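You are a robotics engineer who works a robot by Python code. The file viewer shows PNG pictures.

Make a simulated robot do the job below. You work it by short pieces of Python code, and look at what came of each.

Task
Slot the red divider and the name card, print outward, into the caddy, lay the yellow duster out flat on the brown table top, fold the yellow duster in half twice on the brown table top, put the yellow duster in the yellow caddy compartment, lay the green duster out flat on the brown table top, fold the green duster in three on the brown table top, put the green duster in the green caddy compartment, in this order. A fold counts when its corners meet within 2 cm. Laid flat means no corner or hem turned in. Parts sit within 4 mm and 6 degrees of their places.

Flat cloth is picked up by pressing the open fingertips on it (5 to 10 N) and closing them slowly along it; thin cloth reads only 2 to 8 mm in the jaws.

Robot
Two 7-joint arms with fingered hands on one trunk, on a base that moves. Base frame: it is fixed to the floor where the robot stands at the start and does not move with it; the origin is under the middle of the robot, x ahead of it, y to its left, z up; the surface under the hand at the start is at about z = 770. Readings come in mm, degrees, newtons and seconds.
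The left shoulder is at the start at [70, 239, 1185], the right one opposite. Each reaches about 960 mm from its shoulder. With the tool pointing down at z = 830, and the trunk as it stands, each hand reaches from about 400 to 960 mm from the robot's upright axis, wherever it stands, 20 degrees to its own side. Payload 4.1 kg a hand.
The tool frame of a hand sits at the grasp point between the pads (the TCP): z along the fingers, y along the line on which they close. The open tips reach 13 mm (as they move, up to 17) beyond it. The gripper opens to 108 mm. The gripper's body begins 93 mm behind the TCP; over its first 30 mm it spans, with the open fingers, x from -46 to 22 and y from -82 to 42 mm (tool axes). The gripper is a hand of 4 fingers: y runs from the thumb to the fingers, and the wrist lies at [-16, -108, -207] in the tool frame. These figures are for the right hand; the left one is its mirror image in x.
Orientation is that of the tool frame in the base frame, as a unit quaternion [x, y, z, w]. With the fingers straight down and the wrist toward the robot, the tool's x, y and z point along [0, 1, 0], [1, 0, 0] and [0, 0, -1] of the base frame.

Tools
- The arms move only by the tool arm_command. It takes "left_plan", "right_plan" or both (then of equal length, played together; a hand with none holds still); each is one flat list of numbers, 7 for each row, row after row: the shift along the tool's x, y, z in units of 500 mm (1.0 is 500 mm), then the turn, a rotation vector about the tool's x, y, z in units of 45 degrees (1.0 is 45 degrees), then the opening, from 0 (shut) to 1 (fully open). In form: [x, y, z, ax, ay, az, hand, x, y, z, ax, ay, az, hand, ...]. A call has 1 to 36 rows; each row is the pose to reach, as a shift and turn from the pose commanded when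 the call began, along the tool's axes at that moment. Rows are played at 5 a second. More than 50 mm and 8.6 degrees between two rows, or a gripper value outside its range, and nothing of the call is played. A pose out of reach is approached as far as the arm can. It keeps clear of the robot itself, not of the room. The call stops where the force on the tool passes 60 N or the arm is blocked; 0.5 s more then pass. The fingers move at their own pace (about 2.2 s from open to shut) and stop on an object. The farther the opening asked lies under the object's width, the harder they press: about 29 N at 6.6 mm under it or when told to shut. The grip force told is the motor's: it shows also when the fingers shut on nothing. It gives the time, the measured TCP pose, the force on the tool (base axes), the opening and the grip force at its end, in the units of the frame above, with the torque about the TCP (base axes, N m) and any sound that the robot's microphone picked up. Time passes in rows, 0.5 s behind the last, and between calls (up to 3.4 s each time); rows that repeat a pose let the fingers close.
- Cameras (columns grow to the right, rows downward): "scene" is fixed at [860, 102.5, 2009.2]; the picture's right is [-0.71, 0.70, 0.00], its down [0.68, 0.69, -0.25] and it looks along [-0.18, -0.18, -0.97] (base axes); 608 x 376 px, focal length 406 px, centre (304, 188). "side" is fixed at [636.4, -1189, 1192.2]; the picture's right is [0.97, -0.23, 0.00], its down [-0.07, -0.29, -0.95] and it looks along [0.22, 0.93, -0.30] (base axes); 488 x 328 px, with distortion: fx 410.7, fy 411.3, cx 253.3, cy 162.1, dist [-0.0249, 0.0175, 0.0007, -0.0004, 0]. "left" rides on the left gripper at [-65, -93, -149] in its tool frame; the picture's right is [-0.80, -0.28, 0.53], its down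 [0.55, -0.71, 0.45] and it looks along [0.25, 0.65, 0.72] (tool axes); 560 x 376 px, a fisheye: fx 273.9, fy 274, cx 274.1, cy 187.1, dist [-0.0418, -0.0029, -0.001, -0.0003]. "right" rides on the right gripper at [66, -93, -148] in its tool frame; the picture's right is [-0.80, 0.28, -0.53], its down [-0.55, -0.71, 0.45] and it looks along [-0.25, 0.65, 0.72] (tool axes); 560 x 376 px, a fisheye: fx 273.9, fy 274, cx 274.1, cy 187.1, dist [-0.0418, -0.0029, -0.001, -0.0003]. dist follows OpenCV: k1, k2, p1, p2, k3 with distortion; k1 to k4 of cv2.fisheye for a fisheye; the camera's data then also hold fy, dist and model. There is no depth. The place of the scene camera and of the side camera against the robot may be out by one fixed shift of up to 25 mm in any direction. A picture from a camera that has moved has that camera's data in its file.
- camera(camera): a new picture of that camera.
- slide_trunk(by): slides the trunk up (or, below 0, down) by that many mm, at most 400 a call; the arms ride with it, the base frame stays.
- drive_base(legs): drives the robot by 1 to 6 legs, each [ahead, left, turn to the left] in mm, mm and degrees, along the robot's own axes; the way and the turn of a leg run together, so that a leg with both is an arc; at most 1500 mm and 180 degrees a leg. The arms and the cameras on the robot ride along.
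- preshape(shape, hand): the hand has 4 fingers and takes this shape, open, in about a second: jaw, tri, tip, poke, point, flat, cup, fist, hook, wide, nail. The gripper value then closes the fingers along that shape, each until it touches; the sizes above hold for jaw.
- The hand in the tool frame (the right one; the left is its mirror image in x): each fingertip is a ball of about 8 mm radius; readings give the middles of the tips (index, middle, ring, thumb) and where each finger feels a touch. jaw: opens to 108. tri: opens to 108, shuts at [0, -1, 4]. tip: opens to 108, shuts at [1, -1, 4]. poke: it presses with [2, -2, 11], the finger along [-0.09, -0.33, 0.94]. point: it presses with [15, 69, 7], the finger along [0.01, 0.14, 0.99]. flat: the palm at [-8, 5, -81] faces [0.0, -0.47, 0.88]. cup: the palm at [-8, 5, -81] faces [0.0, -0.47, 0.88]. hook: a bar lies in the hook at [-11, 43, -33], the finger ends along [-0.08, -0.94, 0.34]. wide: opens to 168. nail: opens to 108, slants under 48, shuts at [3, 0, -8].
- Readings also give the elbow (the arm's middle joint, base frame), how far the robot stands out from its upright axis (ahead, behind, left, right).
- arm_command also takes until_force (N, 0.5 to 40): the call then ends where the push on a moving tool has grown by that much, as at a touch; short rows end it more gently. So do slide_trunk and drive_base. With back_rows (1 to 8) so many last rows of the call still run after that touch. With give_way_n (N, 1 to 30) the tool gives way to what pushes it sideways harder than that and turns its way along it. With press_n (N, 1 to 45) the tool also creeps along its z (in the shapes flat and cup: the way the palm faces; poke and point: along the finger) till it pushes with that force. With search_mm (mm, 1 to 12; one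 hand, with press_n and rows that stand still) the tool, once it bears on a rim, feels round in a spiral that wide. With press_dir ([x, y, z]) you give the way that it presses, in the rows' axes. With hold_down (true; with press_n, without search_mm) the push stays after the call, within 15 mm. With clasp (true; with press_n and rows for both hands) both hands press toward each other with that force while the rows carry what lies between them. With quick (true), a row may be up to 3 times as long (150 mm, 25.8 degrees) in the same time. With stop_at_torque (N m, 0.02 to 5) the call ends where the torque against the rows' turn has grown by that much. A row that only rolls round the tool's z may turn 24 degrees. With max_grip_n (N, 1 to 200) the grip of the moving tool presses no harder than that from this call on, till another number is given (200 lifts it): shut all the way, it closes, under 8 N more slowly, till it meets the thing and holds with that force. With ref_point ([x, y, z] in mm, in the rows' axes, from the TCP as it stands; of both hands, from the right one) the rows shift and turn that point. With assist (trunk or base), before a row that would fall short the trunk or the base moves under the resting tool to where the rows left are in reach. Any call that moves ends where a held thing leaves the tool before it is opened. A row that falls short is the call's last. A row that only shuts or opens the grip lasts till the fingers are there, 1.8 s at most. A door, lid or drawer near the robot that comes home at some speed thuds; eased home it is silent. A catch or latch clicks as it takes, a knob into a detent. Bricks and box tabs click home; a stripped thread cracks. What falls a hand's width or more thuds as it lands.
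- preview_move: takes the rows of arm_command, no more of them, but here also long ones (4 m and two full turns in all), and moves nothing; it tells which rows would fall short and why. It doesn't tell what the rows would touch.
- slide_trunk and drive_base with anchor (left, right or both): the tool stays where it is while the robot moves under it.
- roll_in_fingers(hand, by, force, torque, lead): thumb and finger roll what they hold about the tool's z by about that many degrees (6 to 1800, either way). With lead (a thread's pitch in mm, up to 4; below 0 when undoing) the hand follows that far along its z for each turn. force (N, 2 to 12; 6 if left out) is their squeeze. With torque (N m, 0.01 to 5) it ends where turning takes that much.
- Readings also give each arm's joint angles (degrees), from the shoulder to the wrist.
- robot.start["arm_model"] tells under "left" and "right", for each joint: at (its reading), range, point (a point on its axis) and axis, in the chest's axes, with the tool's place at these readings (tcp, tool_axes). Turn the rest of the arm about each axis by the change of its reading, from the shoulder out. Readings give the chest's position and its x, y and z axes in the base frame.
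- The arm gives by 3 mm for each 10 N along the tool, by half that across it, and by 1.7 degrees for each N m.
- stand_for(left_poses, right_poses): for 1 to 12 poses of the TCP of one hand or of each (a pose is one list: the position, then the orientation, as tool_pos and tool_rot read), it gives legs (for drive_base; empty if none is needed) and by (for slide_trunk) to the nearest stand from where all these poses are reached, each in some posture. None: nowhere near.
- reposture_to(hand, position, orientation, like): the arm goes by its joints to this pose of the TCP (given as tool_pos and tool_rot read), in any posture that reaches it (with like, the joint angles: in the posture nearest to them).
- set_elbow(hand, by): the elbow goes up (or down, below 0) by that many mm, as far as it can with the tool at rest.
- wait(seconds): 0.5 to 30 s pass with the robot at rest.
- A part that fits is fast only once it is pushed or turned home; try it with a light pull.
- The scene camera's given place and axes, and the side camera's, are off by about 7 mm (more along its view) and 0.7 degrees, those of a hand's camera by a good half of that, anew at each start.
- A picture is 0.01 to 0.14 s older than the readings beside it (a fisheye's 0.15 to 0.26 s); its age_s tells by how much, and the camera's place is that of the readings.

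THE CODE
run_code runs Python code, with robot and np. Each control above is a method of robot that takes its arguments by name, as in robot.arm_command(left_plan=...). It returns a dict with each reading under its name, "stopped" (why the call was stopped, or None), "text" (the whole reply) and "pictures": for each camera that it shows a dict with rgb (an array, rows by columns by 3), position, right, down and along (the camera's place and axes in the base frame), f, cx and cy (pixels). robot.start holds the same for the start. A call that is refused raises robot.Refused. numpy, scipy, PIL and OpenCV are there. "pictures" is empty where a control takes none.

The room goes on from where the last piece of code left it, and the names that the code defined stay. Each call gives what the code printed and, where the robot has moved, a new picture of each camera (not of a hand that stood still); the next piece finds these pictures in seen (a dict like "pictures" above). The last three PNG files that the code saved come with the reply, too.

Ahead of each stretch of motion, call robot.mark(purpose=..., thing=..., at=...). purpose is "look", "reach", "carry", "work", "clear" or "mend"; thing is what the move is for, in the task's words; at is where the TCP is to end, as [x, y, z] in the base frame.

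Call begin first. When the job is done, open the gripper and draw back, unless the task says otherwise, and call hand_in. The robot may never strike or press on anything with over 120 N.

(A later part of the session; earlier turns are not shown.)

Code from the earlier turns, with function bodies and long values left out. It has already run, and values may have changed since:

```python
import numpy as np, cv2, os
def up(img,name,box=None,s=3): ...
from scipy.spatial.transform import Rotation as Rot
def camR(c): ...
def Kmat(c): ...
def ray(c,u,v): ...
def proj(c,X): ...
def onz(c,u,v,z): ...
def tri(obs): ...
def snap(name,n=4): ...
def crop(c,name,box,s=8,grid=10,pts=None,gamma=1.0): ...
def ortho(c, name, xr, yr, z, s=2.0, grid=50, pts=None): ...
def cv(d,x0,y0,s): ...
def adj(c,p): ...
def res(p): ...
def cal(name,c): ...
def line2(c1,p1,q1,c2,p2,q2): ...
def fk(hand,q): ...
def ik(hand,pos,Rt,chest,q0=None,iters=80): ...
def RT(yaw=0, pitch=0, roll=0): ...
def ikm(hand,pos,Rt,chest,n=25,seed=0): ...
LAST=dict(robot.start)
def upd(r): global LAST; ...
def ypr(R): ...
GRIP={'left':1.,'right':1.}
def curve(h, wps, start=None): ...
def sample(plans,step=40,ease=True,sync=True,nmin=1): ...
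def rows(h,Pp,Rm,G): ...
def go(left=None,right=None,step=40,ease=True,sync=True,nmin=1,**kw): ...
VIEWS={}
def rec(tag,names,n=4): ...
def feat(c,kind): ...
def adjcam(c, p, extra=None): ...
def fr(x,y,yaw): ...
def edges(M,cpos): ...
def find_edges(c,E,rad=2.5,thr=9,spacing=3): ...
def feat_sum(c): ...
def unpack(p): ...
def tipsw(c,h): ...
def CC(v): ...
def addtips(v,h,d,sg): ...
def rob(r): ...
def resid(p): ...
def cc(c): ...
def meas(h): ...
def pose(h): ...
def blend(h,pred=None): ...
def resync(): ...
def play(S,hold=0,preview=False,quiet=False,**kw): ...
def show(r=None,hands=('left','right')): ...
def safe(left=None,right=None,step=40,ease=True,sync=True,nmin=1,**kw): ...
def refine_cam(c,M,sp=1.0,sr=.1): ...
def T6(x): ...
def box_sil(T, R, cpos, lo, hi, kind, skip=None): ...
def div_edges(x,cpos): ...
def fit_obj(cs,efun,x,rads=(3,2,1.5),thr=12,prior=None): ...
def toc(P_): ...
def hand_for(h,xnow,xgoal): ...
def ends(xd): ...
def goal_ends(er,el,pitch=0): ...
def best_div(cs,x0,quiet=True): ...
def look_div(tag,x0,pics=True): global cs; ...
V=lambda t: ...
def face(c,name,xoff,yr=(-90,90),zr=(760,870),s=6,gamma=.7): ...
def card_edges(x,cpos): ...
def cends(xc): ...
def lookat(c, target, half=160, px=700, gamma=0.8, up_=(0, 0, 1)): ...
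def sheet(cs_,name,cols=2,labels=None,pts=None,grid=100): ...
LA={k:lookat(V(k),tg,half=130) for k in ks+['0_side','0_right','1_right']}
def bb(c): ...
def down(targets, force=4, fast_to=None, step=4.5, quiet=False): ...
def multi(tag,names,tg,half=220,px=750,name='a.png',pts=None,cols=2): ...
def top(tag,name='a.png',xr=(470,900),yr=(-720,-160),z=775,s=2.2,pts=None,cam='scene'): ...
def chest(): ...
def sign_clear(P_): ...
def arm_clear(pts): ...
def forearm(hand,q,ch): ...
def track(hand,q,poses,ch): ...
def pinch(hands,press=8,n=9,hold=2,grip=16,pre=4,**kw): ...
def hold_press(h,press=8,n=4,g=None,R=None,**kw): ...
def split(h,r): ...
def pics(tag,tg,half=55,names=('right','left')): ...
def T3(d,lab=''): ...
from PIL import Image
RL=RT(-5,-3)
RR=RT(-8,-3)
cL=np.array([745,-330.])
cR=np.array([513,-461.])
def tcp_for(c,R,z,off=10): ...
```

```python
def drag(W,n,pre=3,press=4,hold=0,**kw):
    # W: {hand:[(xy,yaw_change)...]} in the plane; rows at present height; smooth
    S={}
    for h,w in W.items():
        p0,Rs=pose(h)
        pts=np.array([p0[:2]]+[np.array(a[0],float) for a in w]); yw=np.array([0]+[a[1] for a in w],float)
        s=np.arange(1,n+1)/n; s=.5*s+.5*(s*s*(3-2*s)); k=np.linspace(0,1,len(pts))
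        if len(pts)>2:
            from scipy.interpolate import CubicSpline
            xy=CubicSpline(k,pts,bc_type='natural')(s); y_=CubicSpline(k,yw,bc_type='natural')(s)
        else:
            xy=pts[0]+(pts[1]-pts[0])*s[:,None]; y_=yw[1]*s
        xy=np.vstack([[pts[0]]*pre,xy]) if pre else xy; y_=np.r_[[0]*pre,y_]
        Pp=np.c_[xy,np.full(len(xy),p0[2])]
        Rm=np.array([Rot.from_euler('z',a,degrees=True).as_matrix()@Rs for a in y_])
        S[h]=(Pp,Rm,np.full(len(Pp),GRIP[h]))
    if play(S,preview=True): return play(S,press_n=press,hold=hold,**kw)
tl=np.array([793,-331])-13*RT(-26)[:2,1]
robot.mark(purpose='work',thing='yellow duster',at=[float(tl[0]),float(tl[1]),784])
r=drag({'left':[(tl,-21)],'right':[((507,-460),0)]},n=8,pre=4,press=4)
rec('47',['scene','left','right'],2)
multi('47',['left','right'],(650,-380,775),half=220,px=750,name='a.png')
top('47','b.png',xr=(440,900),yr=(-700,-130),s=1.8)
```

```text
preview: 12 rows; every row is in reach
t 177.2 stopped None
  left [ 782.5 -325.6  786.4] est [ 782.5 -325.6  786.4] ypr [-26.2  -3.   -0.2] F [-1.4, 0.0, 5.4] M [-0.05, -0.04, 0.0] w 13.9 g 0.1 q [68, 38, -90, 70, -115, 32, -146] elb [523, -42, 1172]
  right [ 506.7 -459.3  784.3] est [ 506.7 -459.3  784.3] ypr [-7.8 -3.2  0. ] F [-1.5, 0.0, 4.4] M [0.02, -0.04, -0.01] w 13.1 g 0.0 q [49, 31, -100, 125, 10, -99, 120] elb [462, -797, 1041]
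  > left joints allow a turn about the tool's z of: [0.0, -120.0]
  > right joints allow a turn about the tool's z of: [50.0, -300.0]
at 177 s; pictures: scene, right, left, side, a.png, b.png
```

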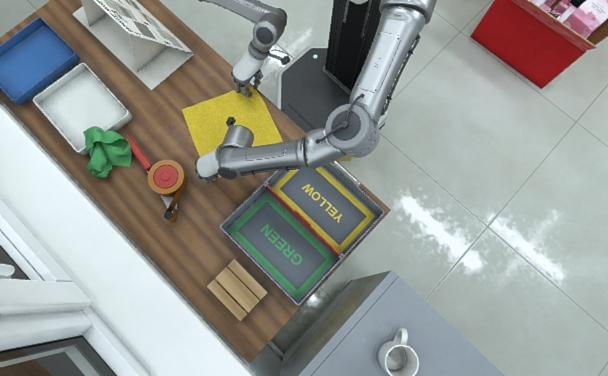

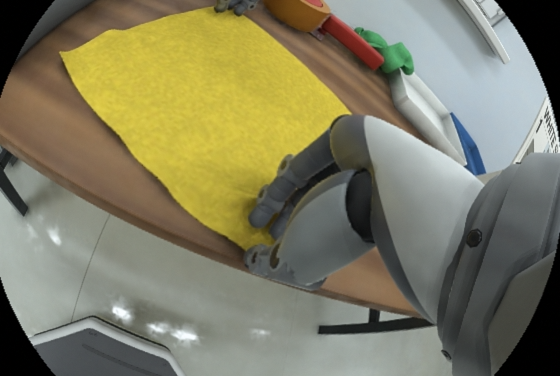

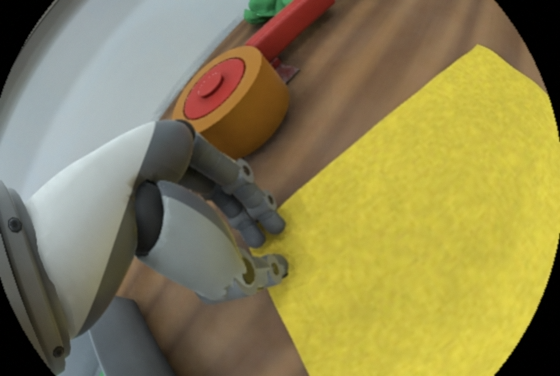

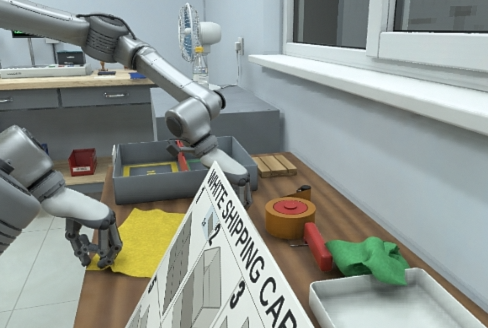

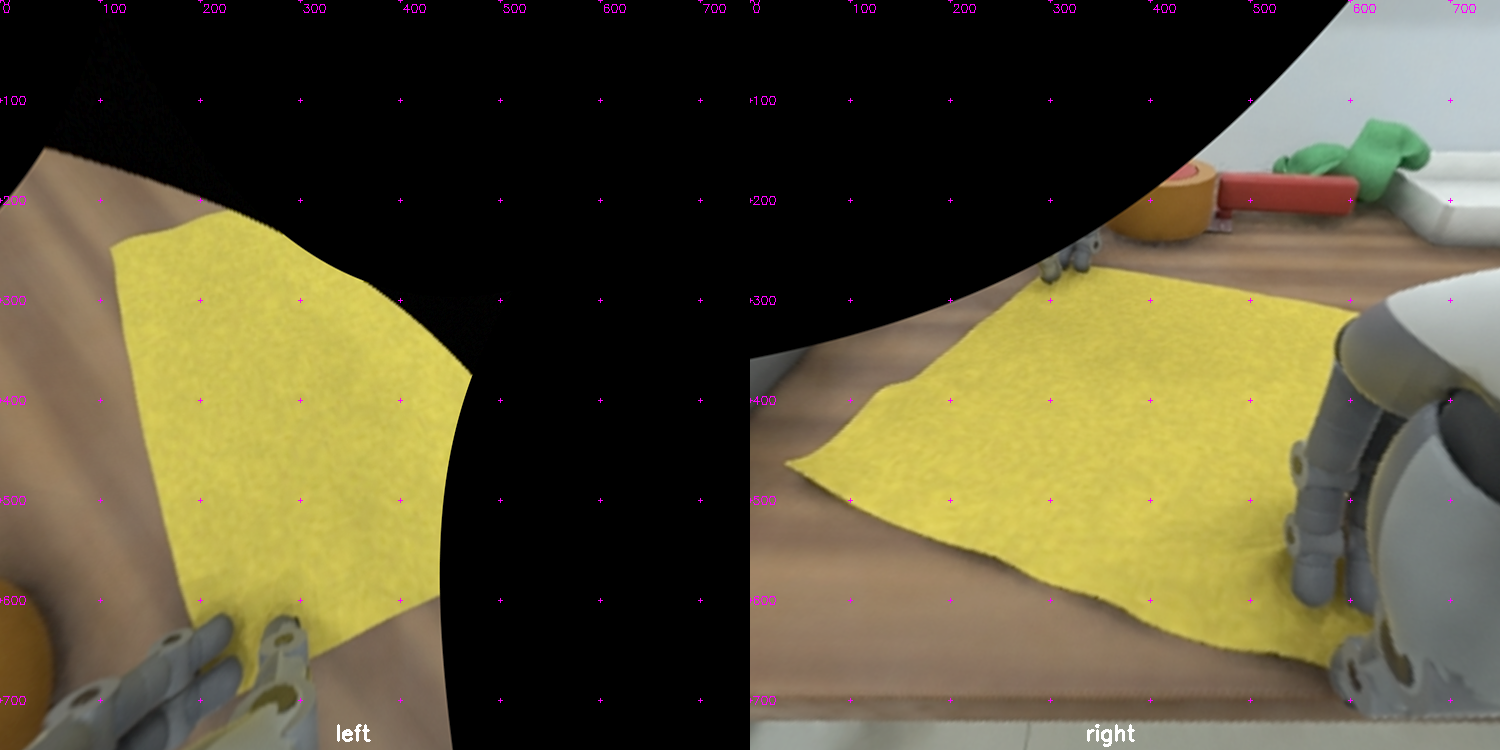

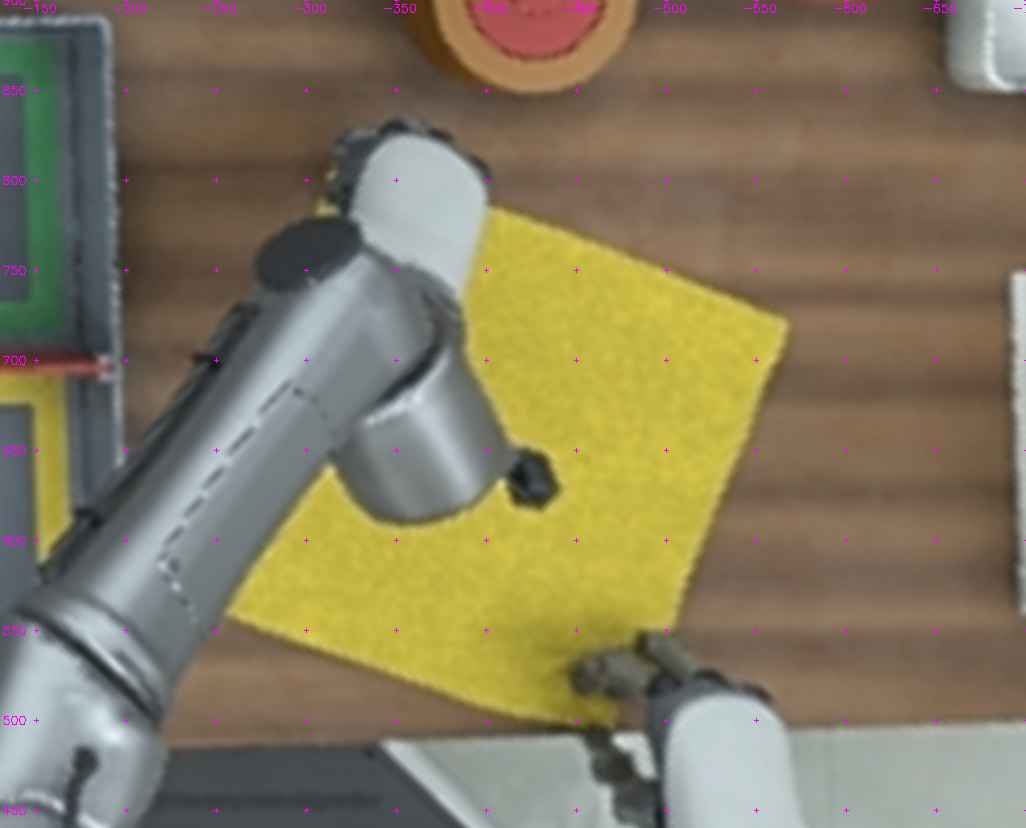

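```python
pR=pose('right')[0][:2]; pL=pose('left')[0][:2]
def rot2(v,a): a=np.radians(a); return np.array([[np.cos(a),-np.sin(a)],[np.sin(a),np.cos(a)]])@v
eR=np.array([506,-489.]); d=pL-pR
WL=[];WR=[]
for s in (.5,1):
    q_=pR+(eR-pR)*s; WR.append((q_,22*s)); WL.append((q_+rot2(d*(1+s*2/306),22*s),22*s))
print(WL,WR)
robot.mark(purpose='work',thing='yellow duster',at=[*map(float,WL[-1][0]),784])
r=drag({'left':WL,'right':WR},n=9,pre=0,press=4)
rec('48',['scene','left','right'],2)
top('48','a.png',xr=(440,900),yr=(-700,-130),s=1.8)
top('48','b.png',xr=(440,800),yr=(-560,-200),s=2.4,cam='right',z=773)
```

```text
[(array([ 752.37299234, -289.68044662]), 11.0), (array([ 712.9764082 , -260.23352358]), 22)] [(array([ 506.35, -474.15]), 11.0), (array([ 506., -489.]), 22)]
preview: 9 rows; every row is in reach
t 179.5 stopped None
  left [ 712.8 -260.7  785.1] est [ 712.8 -260.7  785.1] ypr [-3.7 -2.7 -0.3] F [1.0, -1.0, 5.7] M [-0.06, -0.07, 0.01] w 14.0 g 0.1 q [62, 48, -84, 93, -142, 52, -105] elb [485, 19, 1164]
  right [ 507.9 -488.9  785. ] est [ 507.9 -488.9  785. ] ypr [13.8 -2.9 -0.2] F [0.4, 1.1, 6.3] M [0.1, -0.07, 0.04] w 11.7 g 0.1 q [52, 41, -107, 128, 3, -80, 106] elb [461, -853, 1082]
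  > left joints allow a turn about the tool's z of: [30.0, -350.0]
  > right joints allow a turn about the tool's z of: [70.0, -280.0]
at 180 s; pictures: scene, right, left, side, a.png, b.png
```

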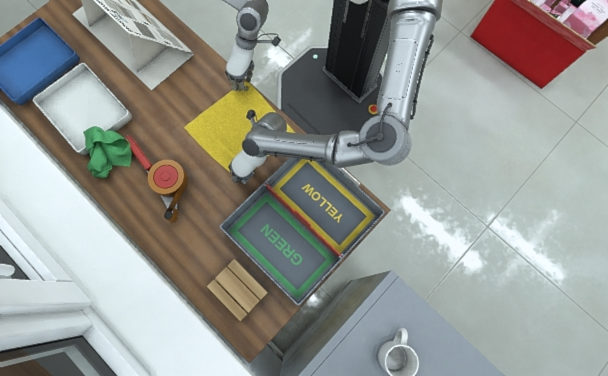

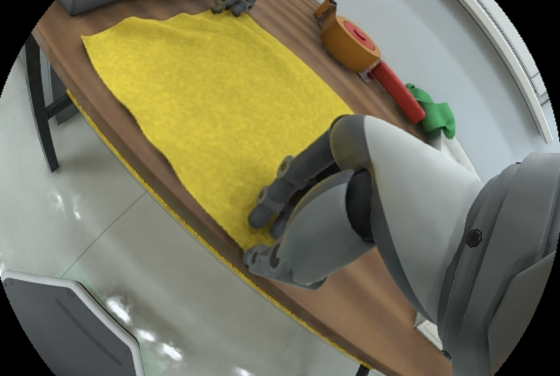

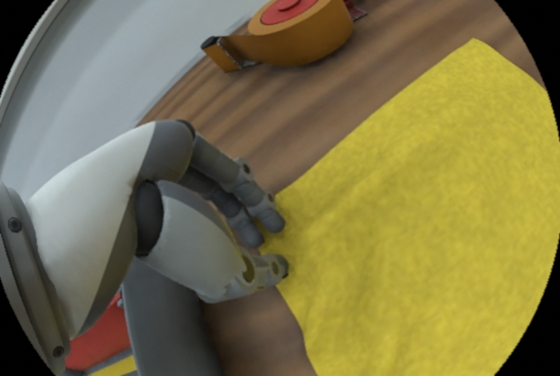

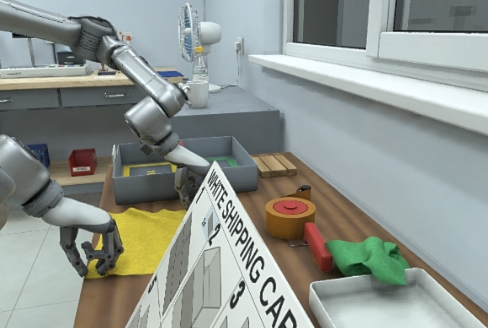

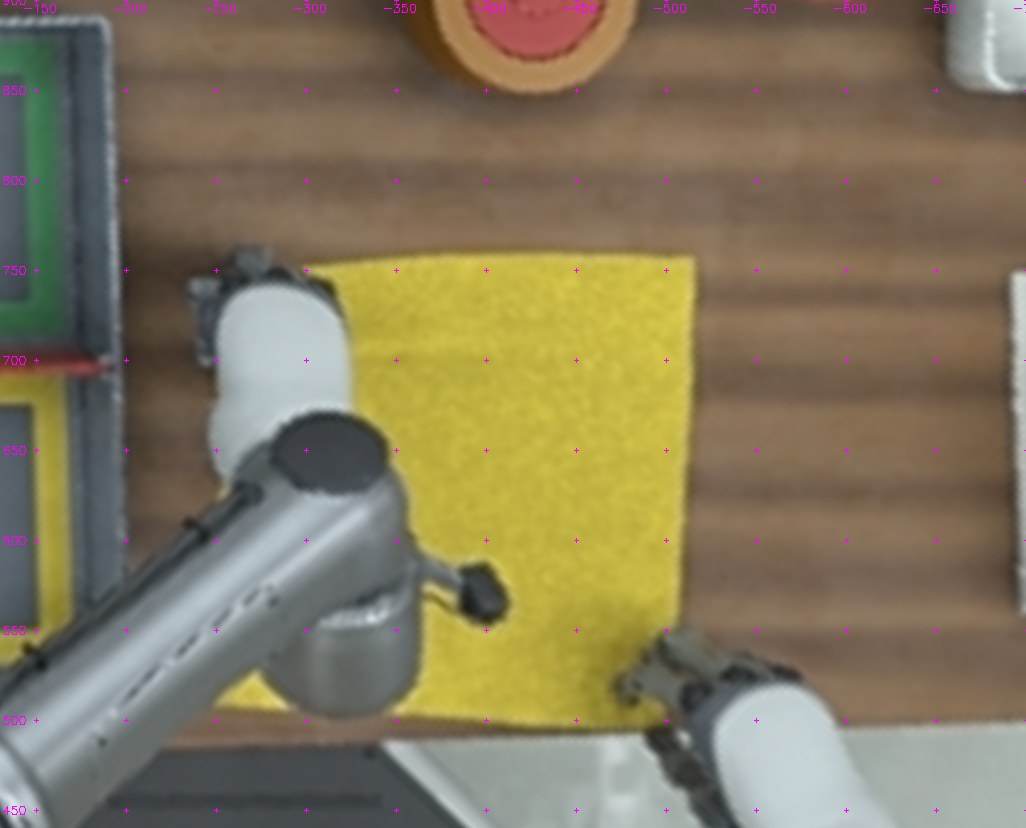

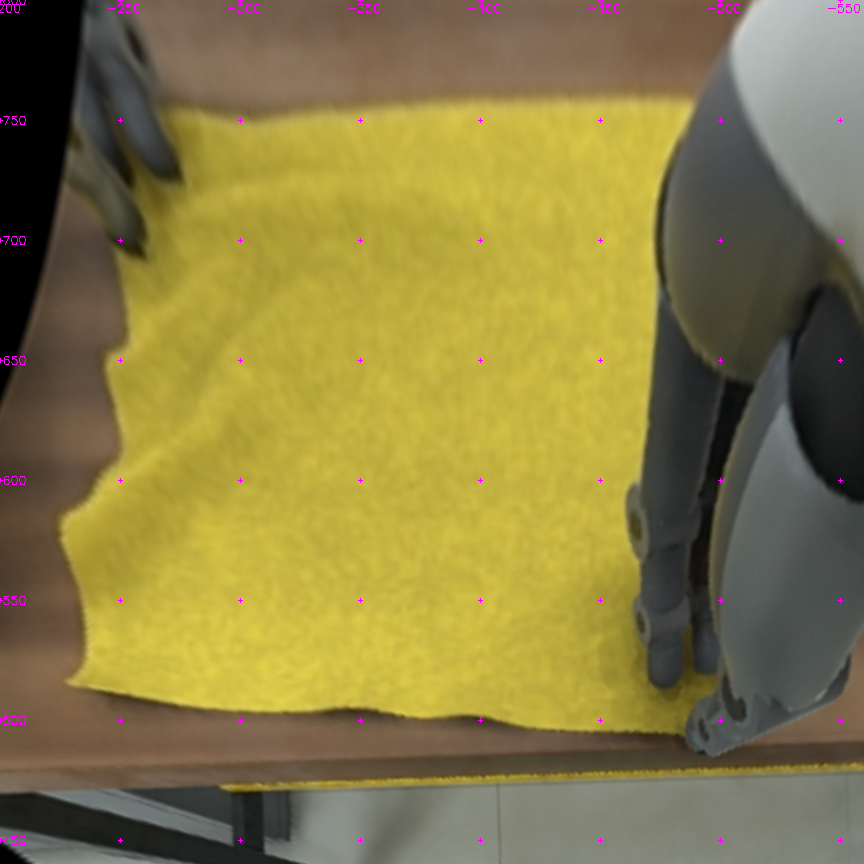

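```python
pR=pose('right')[0][:2]; pL=pose('left')[0][:2]
e=pL+np.array([25,-9])
robot.mark(purpose='work',thing='yellow duster',at=[*map(float,e),784])
r=drag({'left':[(e,-5)],'right':[(pR+np.array([1.5,0]),-4)]},n=5,pre=0,press=4)
rec('49',['scene','left','right'],2)
top('49','a.png',xr=(440,900),yr=(-700,-130),s=1.8)
top('49','b.png',xr=(440,800),yr=(-560,-200),s=2.4,cam='right',z=773)
```

```text
preview: 5 rows; every row is in reach
t 181.0 stopped None
  left [ 735.6 -269.2  785. ] est [ 735.6 -269.2  785. ] ypr [-8.9 -3.1 -0.1] F [-0.9, 0.3, 6.7] M [-0.1, -0.08, 0.03] w 12.3 g 0.1 q [64, 47, -86, 86, -136, 46, -114] elb [496, 8, 1172]
  right [ 507.5 -489.4  783.5] est [ 507.5 -489.4  783.5] ypr [10.  -2.9 -0.1] F [-0.5, 0.7, 2.5] M [0.04, -0.02, -0.02] w 13.5 g 0.1 q [51, 40, -106, 128, 3, -83, 108] elb [459, -850, 1074]
  > left joints allow a turn about the tool's z of: [20.0, -140.0]
  > right joints allow a turn about the tool's z of: [40.0, -280.0]
at 181 s; pictures: scene, right, left, side, a.png, b.png
```

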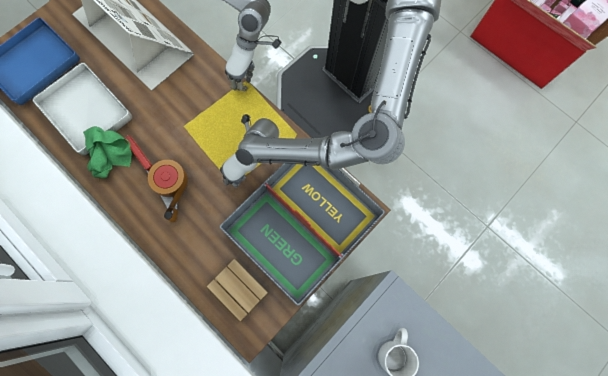

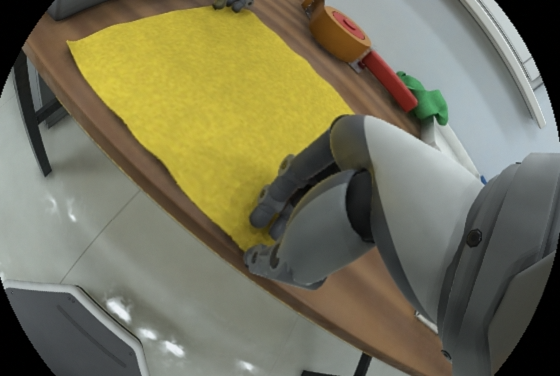

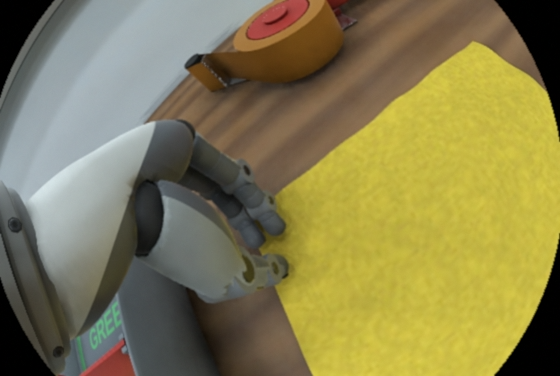

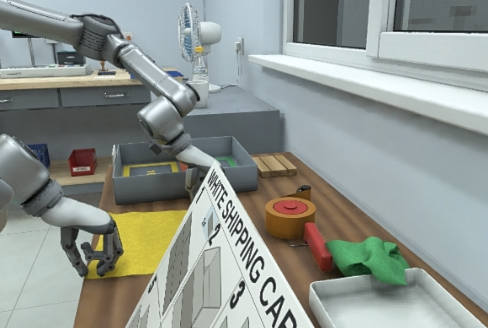

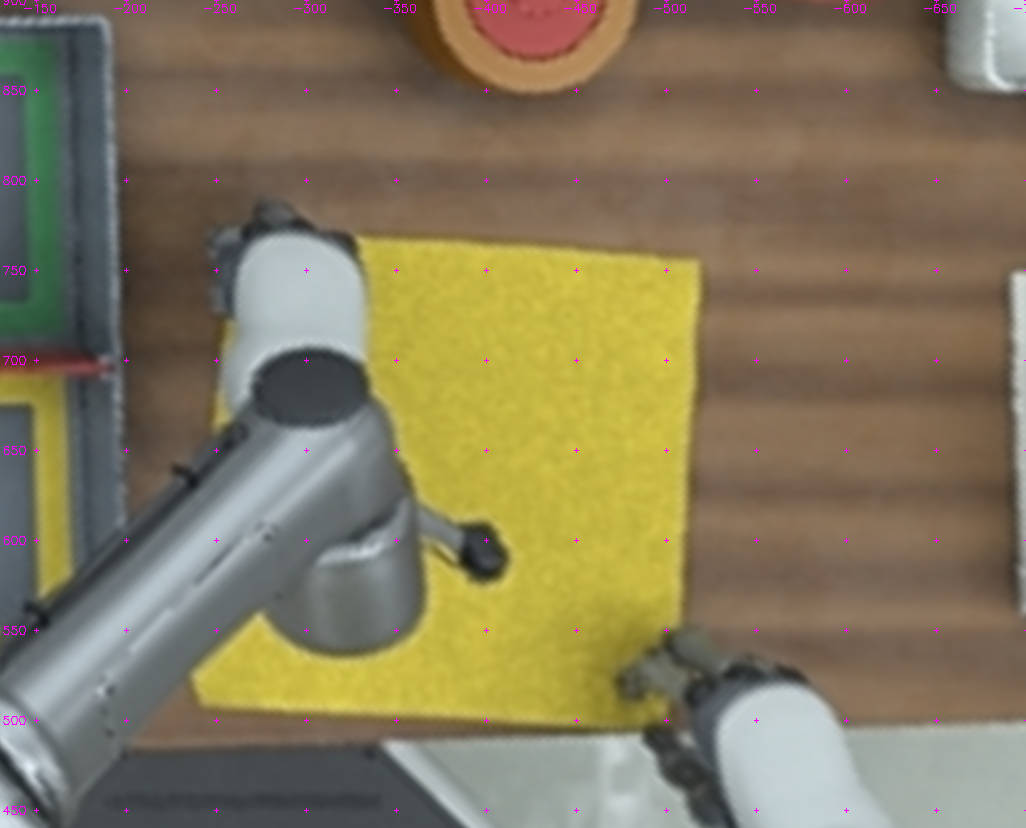

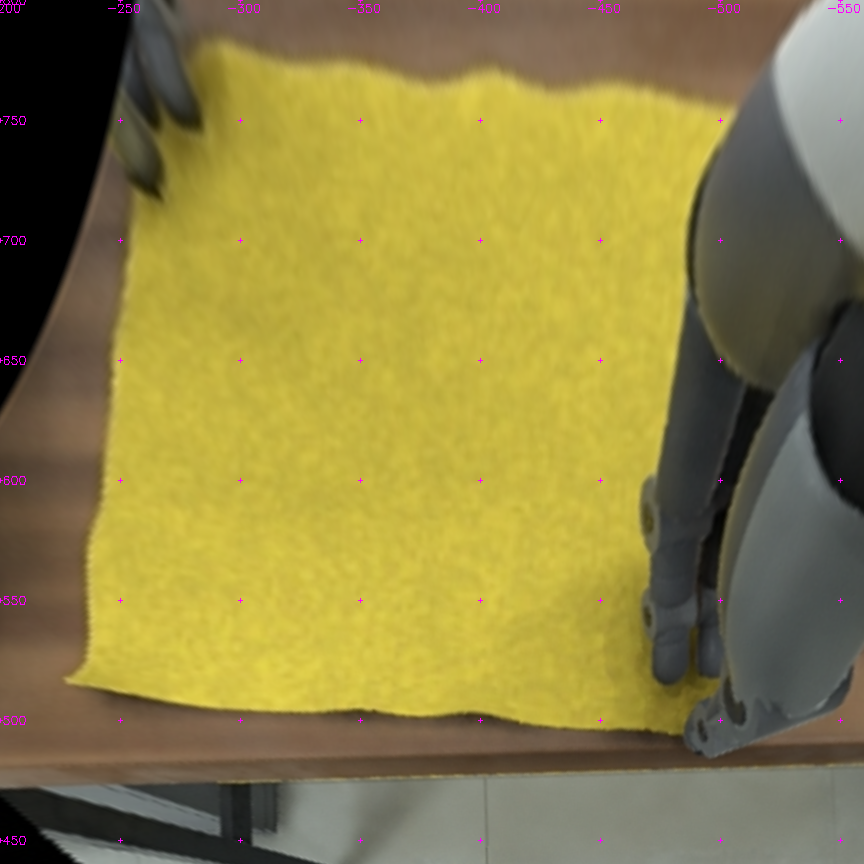

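```python
def prev(left=None,right=None):
    args={}
    for h,w in(('left',left),('right',right)):
        if w: args[h+'_plan']=rows(h,np.array([a[0] for a in w],float),np.array([a[1] for a in w]),np.array([a[2] for a in w]))
    r=robot.preview_move(**args); print(r['text'])
PIT=38
wl=[((736,-269,815),RT(-9,0),.2),((600,-262,850),RT(-5,20),.5),((497,-256,825),RT(-2,PIT),.62),((500,-256,762),RT(-2,PIT),.62),((452,-256,762),RT(-2,PIT),.62),((480,-256,778),RT(-2,PIT),0),((540,-256,840),RT(-2,25),0),((600,-256,875),RT(-2,10),0),((715,-256,795),RT(-2,-10),0)]
wr=[((507,-489,815),RT(10,0),.2),((495,-489,835),RT(7,20),.5),((483,-486,825),RT(4,PIT),.62),((485,-486,762),RT(4,PIT),.62),((458,-486,762),RT(4,PIT),.62),((486,-486,778),RT(4,PIT),0),((545,-486,840),RT(4,25),0),((605,-486,875),RT(4,10),0),((720,-486,795),RT(4,-10),0)]
prev(wl,wr)
for h,w in(('left',wl),('right',wr)):
    print(h); track(h,np.array(LAST[h+'_joint angles']),[(a[0],a[1]) for a in w],chest())
```

```text
left hand would fall short: row 2, 3, 4, 5, 6, 7, 8 (row 2: joint 5 at its end (1 is at the shoulder); short by 62.0 mm and 9.0 degrees; another posture of the arm reaches the last pose; with assist the robot looks for a place from which the rows are in reach)
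left fingertips at the last pose, as now bent (base frame): [[729.0, -266.0, 786.0], [729.0, -247.0, 786.0], [720.0, -230.0, 852.0], [701.0, -256.0, 792.0]]
right fingertips at the last pose, as now bent (base frame): [[733.0, -476.0, 788.0], [734.0, -494.0, 788.0], [725.0, -513.0, 854.0], [705.0, -487.0, 794.0]]
left
   (736, -269, 815) [65, 49, -84, 92, -139, 48, -111] err 0 elb [ 494.   20. 1186.] sign 448
   (600, -262, 850) [51, 57, -81, 134, -162, 80, -85] err 80 elb [ 429.   80. 1147.] sign 452
   (497, -256, 825) [80, -6, -145, 128, -159, 113, 4] err 137 elb [ 522. -327. 1147.] sign 422
   (500, -256, 762) [74, -5, -145, 117, -162, 113, 0] err 103 elb [ 513. -306. 1109.] sign 416
   (452, -256, 762) [69, -9, -145, 120, -161, 113, 2] err 129 elb [ 488. -327. 1079.] sign 419
   (480, -256, 778) [73, -7, -145, 121, -162, 113, 1] err 128 elb [ 507. -318. 1106.] sign 415
   (540, -256, 840) [93, 7, -145, 131, -162, 105, -5] err 94 elb [ 560. -274. 1247.] sign 424
   (600, -256, 875) [108, 21, -145, 129, -162, 69, -15] err 13 elb [ 556. -214. 1381.] sign 452
   (715, -256, 795) [103, 20, -145, 87, -131, 15, -52] err 57 elb [ 564. -208. 1343.] sign 380
right
   (507, -489, 815) [52, 41, -105, 132, 2, -87, 108] err 0 elb [ 463. -851. 1084.] sign 223
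   (495, -489, 835) [46, 37, -113, 131, -26, -101, 113] err 0 elb [ 439. -838. 1041.] sign 231
   (483, -486, 825) [41, 30, -119, 118, -45, -111, 117] err 0 elb [ 415. -809.  997.] sign 234
   (485, -486, 762) [38, 29, -121, 107, -45, -106, 124] err 0 elb [ 399. -801.  980.] sign 234
   (458, -486, 762) [36, 28, -122, 108, -47, -109, 123] err 0 elb [ 387. -799.  969.] sign 236
   (486, -486, 778) [39, 29, -120, 110, -45, -107, 122] err 0 elb [ 404. -804.  985.] sign 235
   (545, -486, 840) [48, 36, -110, 125, -25, -100, 115] err 0 elb [ 451. -831. 1050.] sign 223
   (605, -486, 875) [58, 42, -98, 128, 3, -88, 109] err 0 elb [ 486. -845. 1118.] sign 211
   (720, -486, 795) [64, 36, -94, 98, 37, -62, 91] err 0 elb [ 519. -797. 1140.] sign 131
at 181 s; pictures: scene, side
```

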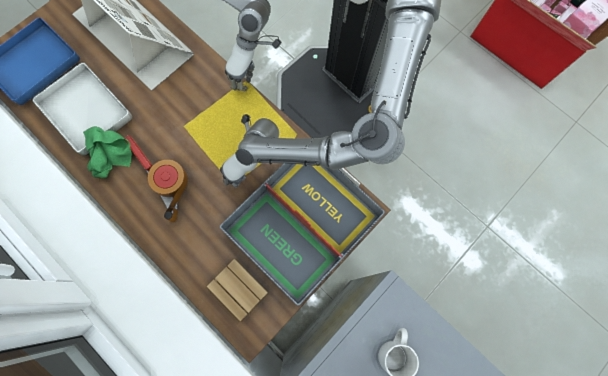

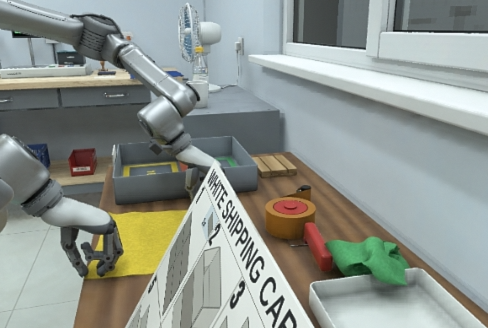

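```python
def handpts(h):
    m=-1 if h=='left' else 1
    P_=[[x*m,y,z] for x in(-40,20) for y,z in((-45,10),(45,10),(62,-50),(-60,-40),(-60,-100),(40,-110))]+[[66*m,-93,-148],[86*m,-93,-135],[-16*m,-108,-207]]
    return np.array(P_,float)
def jointpath(h,q0,q1,ch,n=13,pr=True):
    hp=handpts(h); lo=1e9
    for s in np.linspace(0,1,n):
        q=q0+(q1-q0)*s; p_,R_,pts,_=fk(h,q); W_=hp@R_.T+p_+ch
        i=W_[:,2].argmin(); lo=min(lo,W_[i,2])
        if pr: print(round(s,2),'tcp',(p_+ch).round(),'ypr',ypr(R_).round(),'low',W_[i].round(),'xr',W_[:,0].min().round(),W_[:,0].max().round(),'yr',W_[:,1].min().round(),W_[:,1].max().round(),'elb',(pts[3]+ch).round())
    return lo
ch=chest(); q=np.array(LAST['left_joint angles'])
q0,e,er,_=ik('left',(735,-275,880),RT(-20,0),ch,q); print(q0.round(),e)
q1,e,er,_=ik('left',(520,-256,880),RT(-2,30),ch,np.array([41,40,-110,125,-40,-105,115.])); print(q1.round(),e,er)
jointpath('left',q0,q1,ch)
track('left',q1,[(a[0],a[1]) for a in wl[2:]],ch)
```

```text
[  77.   54.  -94.   95. -127.   39. -121.] 2.5421149729252077e-13
[  2.  46. -65. 133. -46. -73.  82.] 1.6077746776921858e-13 3.942322810758699e-14
0.0 tcp [ 735. -275.  880.] ypr [-20.   0.  -0.] low [ 706. -222.  870.] xr 618.0 807.0 yr -324.0 -217.0 elb [ 503.   25. 1263.]
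0.08 tcp [ 670. -349.  866.] ypr [-10.  -7. -25.] low [ 716. -325.  835.] xr 596.0 744.0 yr -379.0 -232.0 elb [ 495.   32. 1228.]
0.17 tcp [ 617. -409.  881.] ypr [ -3. -21. -49.] low [ 646. -392.  831.] xr 563.0 693.0 yr -433.0 -241.0 elb [ 483.   39. 1193.]
0.25 tcp [ 581. -451.  914.] ypr [ -3. -40. -72.] low [ 590. -449.  854.] xr 521.0 653.0 yr -469.0 -247.0 elb [ 467.   46. 1160.]
0.33 tcp [ 566. -472.  953.] ypr [ -16.  -59. -105.] low [ 564. -432.  873.] xr 503.0 616.0 yr -489.0 -252.0 elb [ 447.   52. 1128.]
0.42 tcp [ 566. -472.  986.] ypr [ -61.  -66. -168.] low [ 508. -401.  903.] xr 478.0 596.0 yr -509.0 -256.0 elb [ 424.   57. 1098.]
0.5 tcp [ 575. -455. 1006.] ypr [-96. -52. 141.] low [ 526. -398.  914.] xr 450.0 600.0 yr -506.0 -257.0 elb [ 398.   62. 1071.]
0.58 tcp [ 586. -426. 1009.] ypr [-102.  -29.  116.] low [ 497. -410.  932.] xr 425.0 613.0 yr -482.0 -257.0 elb [ 369.   66. 1046.]
0.67 tcp [ 592. -391.  997.] ypr [-98.  -6.  98.] low [ 485. -273.  903.] xr 401.0 611.0 yr -448.0 -255.0 elb [ 337.   69. 1025.]
0.75 tcp [ 589. -354.  973.] ypr [-85.  16.  79.] low [ 435. -293.  892.] xr 380.0 609.0 yr -421.0 -252.0 elb [ 303.   71. 1006.]
0.83 tcp [ 575. -319.  943.] ypr [-64.  31.  55.] low [ 560. -296.  901.] xr 360.0 614.0 yr -384.0 -247.0 elb [267.  73. 992.]
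0.92 tcp [ 552. -286.  911.] ypr [-33.  36.  26.] low [ 523. -284.  870.] xr 342.0 600.0 yr -335.0 -227.0 elb [229.  72. 981.]
1.0 tcp [ 520. -256.  880.] ypr [-2. 30.  0.] low [ 487. -215.  849.] xr 324.0 565.0 yr -337.0 -212.0 elb [190.  71. 974.]
   (497, -256, 825) [-4, 46, -67, 120, -67, -65, 99] err 0 elb [151.  68. 970.] sign 525
   (500, -256, 762) [-3, 43, -68, 108, -72, -62, 109] err 0 elb [154.  54. 958.] sign 511
   (452, -256, 762) [-8, 44, -70, 110, -77, -64, 110] err 0 elb [124.  60. 965.] sign 514
   (480, -256, 778) [-6, 44, -68, 112, -73, -63, 107] err 0 elb [140.  60. 964.] sign 523
   (540, -256, 840) [4, 45, -64, 128, -39, -70, 82] err 0 elb [205.  65. 970.] sign 508
   (600, -256, 875) [19, 45, -58, 132, -5, -82, 72] err 0 elb [304.  58. 994.] sign 487
   (715, -256, 795) [35, 38, -56, 101, 27, -75, 61] err 0 elb [ 404.    4. 1018.] sign 430
at 181 s; pictures: none, as the robot has not moved
```

```python
def dense(h):
    m=-1 if h=='left' else 1
    P_=handpts(h).tolist()
    for s in np.linspace(0,1,5):
        c_=np.array([-12*m,-10,-90])*(1-s)+np.array([-16*m,-108,-207])*s
        for dx in(-40,40): P_.append((c_+[dx,0,0]).tolist())
        for d_ in(-45,45): P_.append((c_+np.array([0,.8,-.6])*d_).tolist())
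    return np.array(P_)
from scipy.spatial.distance import cdist
Rh=dense('right')@RT(4,PIT).T+np.array([478,-486,805])
for a,b in [(((735,-265,890),RT(-10,0)),((600,-250,900),RT(0,10))),
            (((735,-255,900),RT(0,0)),((640,-250,900),RT(0,10))),
            (((735,-250,910),RT(10,0)),((560,-240,920),RT(0,20))),
            (((735,-250,910),RT(25,0)),((560,-240,920),RT(-15,20))),
            (((735,-250,910),RT(25,0)),((620,-240,910),RT(-15,10)))]:
    q0,e0,_,_=ik('left',a[0],a[1],ch,q); q1,e1,_,_=ik('left',b[0],b[1],ch,np.array([30,42,-85,125,-15,-90,95.]))
    dm=1e9; lo=1e9; dev=0; ymax=-1e9
    for s in np.linspace(0,1,31):
        p_,R_,pts,_=fk('left',q0+(q1-q0)*s); W_=dense('left')@R_.T+p_+ch
        dm=min(dm,cdist(W_,Rh).min()); lo=min(lo,W_[:,2].min()); ymax=max(ymax,W_[:,1].max())
        u=np.array(b[0],float)-a[0]; t=np.clip((p_+ch-a[0])@u/(u@u),0,1); dev=max(dev,np.linalg.norm(p_+ch-a[0]-t*u))
    print(a[0],b[0],q0.round(),q1.round(),round(e0+e1),'dist right',round(dm),'low',round(lo),'dev',round(dev),'ymax',round(ymax))
```

```text
(735, -265, 890) (600, -250, 900) [  76.   54.  -91.   98. -131.   48. -110.] [ 28.  51. -66. 136.  -1. -86.  82.] 0 dist right 94 low 861 dev 295 ymax -191
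(735, -255, 900) (640, -250, 900) [  78.   54.  -91.   99. -132.   56. -100.] [ 33.  52. -66. 130.   3. -82.  83.] 0 dist right 101 low 863 dev 298 ymax -194
(735, -250, 910) (560, -240, 920) [  81.   53.  -93.  100. -132.   62.  -89.] [ 12.  47. -58. 141. -21. -85.  73.] 0 dist right 54 low 848 dev 301 ymax -184
(735, -250, 910) (560, -240, 920) [  85.   48.  -98.   98. -128.   70.  -74.] [ 23.  65. -71. 141. -18. -66.  84.] 0 dist right 27 low 834 dev 234 ymax -141
(735, -250, 910) (620, -240, 910) [  85.   48.  -98.   98. -128.   70.  -74.] [ 36.  63. -71. 134.   6. -65.  78.] 0 dist right 63 low 849 dev 263 ymax -149
at 181 s; pictures: none, as the robot has not moved
```

```python
pL,RL=pose('left'); pR,RR=pose('right')
robot.mark(purpose='reach',thing='yellow duster',at=[474,-486,800])
safe(left=[(pL+[0,0,25],RL,.12),((735,-258,950),RT(0,0),.62)],right=[(pR+[0,0,22],RR,.12),((490,-487,822),RT(7,18),.4),((474,-486,805),RT(3,PIT),.62)],step=35)
rec('50',['scene','left','right','side'],3)
top('50','a.png',xr=(440,800),yr=(-560,-200),s=2.4,cam='right',z=773)
top('50','b.png',xr=(440,900),yr=(-700,-130),s=1.8)
```

```text
preview: 9 rows; every row is in reach
t 183.6 stopped None
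  left [ 737.8 -259.2  946.6] est [ 737.8 -259.2  946.6] ypr [-0.2 -0.1  0.1] F [0.3, 0.0, -0.3] M [0.0, 0.01, -0.01] w 53.5 g 0.0 q [75, 57, -80, 102, -129, 63, -107] elb [486, 40, 1262]
  right [ 473.4 -484.6  804.9] est [ 473.8 -485.6  805. ] ypr [ 3.5 37.8 -0.3] F [0.1, 0.4, 0.1] M [0.0, 0.01, -0.02] w 53.0 g 0.0 q [31, 32, -111, 115, -52, -104, 111] elb [359, -825, 961]
  > left joints allow a turn about the tool's z of: [40.0, -310.0]
  > right joints allow a turn about the tool's z of: [110.0, -210.0]
at 184 s; pictures: scene, right, left, side, a.png, b.png
```

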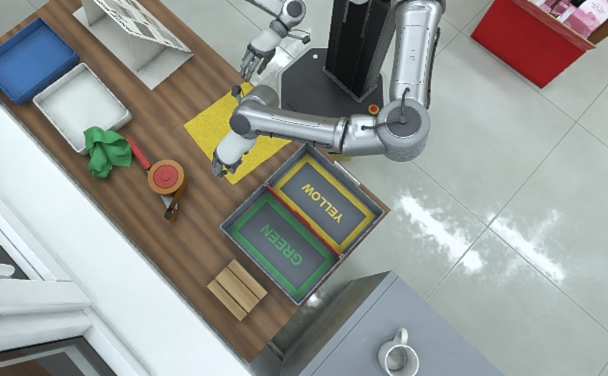

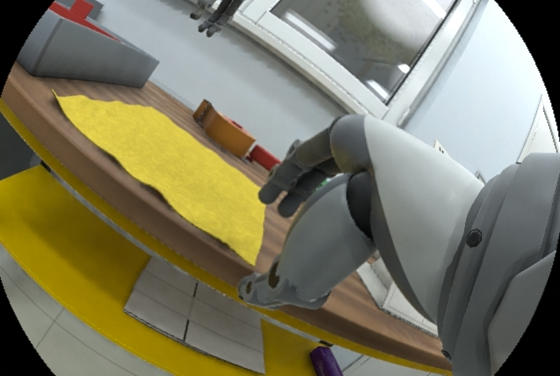

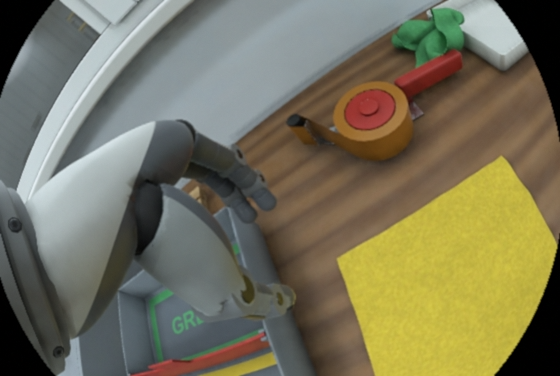

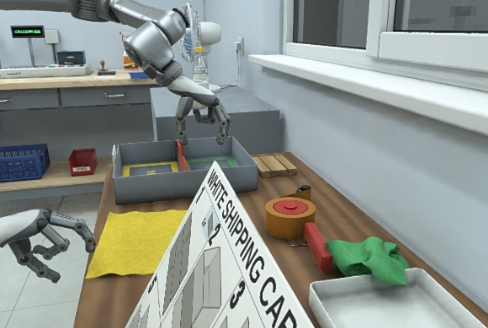

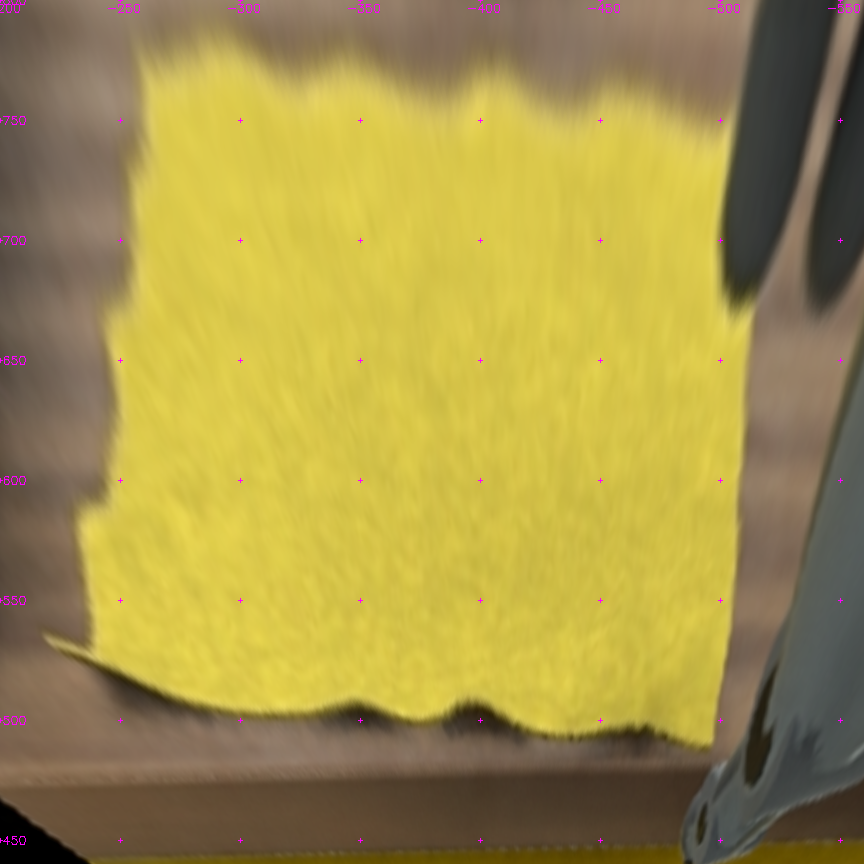

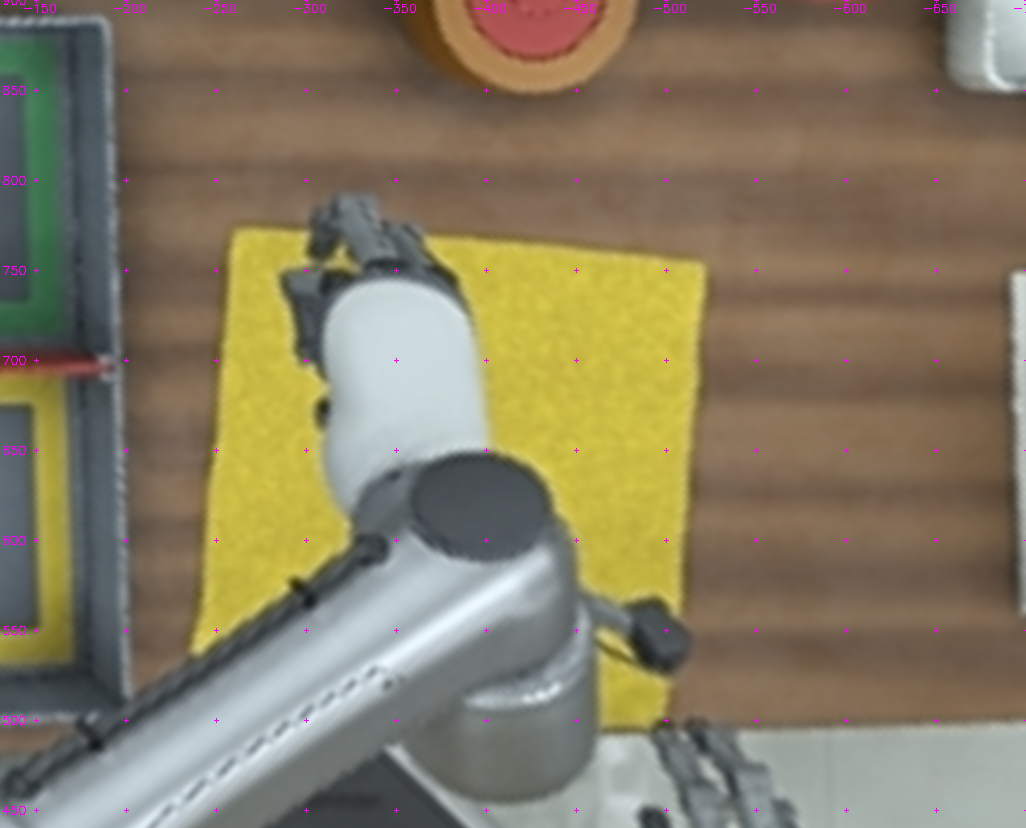

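```python
tp=np.array([610,-252,945.]); Rt=RT(0,10)
q1,e1,_,_=ik('left',tp,Rt,chest(),np.array([30,45,-80,130,-5,-85,90.])); print(q1.round(),e1)
robot.mark(purpose='reach',thing='yellow duster',at=[490,-256,805])
try:
    r=upd(robot.reposture_to(hand='left',position=tp.tolist(),orientation=Rot.from_matrix(Rt).as_quat().tolist(),like=q1.tolist())); resync(); show(r)
except robot.Refused as e: print('refused',e)
```

```text
[ 36.  55. -66. 140.   6. -90.  85.] 2.4116620165382783e-13
t 188.0 stopped None
  left [ 609.7 -251.1  944.9] est [ 609.7 -251.1  944.9] ypr [ 0.1  9.8 -0.3] F [1.2, 0.4, 0.0] M [0.0, 0.0, 0.0] w 66.8 g 0.1 q [34, 53, -63, 140, 6, -91, 82] elb [369, 86, 1065]
  right [ 473.3 -484.5  804.7] est [ 473.3 -484.5  804.7] ypr [ 3.5 37.8 -0.3] F [0.2, 0.2, -0.4] M [0.03, 0.01, -0.03] w 68.3 g 0.1 q [31, 32, -111, 115, -52, -104, 111] elb [363, -826, 964]
at 188 s; pictures: scene, right, left, side
```

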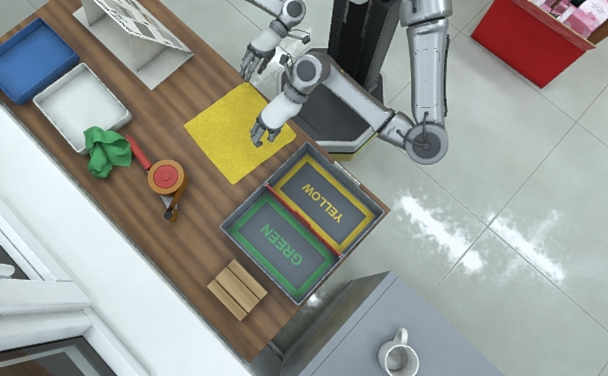

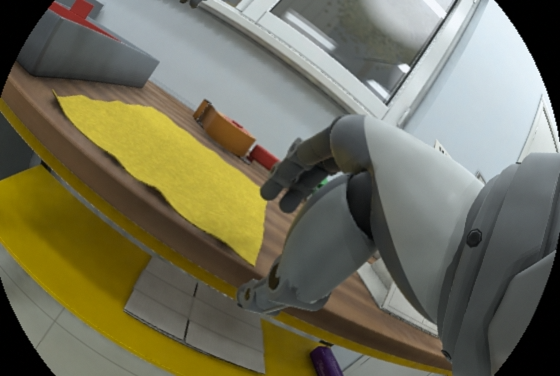

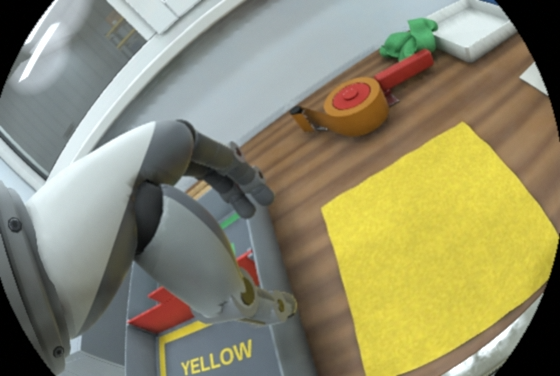

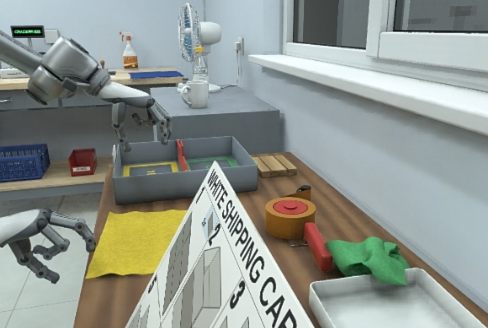

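```python
rec('51',['scene','left'],3)
robot.mark(purpose='reach',thing='yellow duster',at=[492,-258,805])
safe(left=[((520,-256,865),RT(-1,28),.62),((490,-258,806),RT(-1,PIT),.62)],step=35)
rec('52',['scene','left','right','side'],3)
top('52','a.png',xr=(440,820),yr=(-580,-180),s=2.4)
LA['l']=lookat(V('52_left'),(505,-255,775),half=55,px=700); LA['r']=lookat(V('52_right'),(500,-485,775),half=55,px=700)
sheet([LA['l'],LA['r']],'b.png',cols=2)
top('51','c.png',xr=(440,820),yr=(-580,-180),s=2.4,cam='left',z=773)
```

```text
preview: 7 rows; every row is in reach
t 189.9 stopped None
  left [ 488.6 -257.3  807.5] est [ 489.6 -257.8  806.4] ypr [-1.  38.1  0.2] F [0.8, -0.3, -0.7] M [-0.05, -0.06, 0.0] w 66.8 g 0.2 q [8, 48, -83, 118, -65, -78, 107] elb [216, 80, 982]
  > left joints allow a turn about the tool's z of: [290.0, -140.0]
at 190 s; pictures: scene, left, side, a.png, b.png, c.png
```

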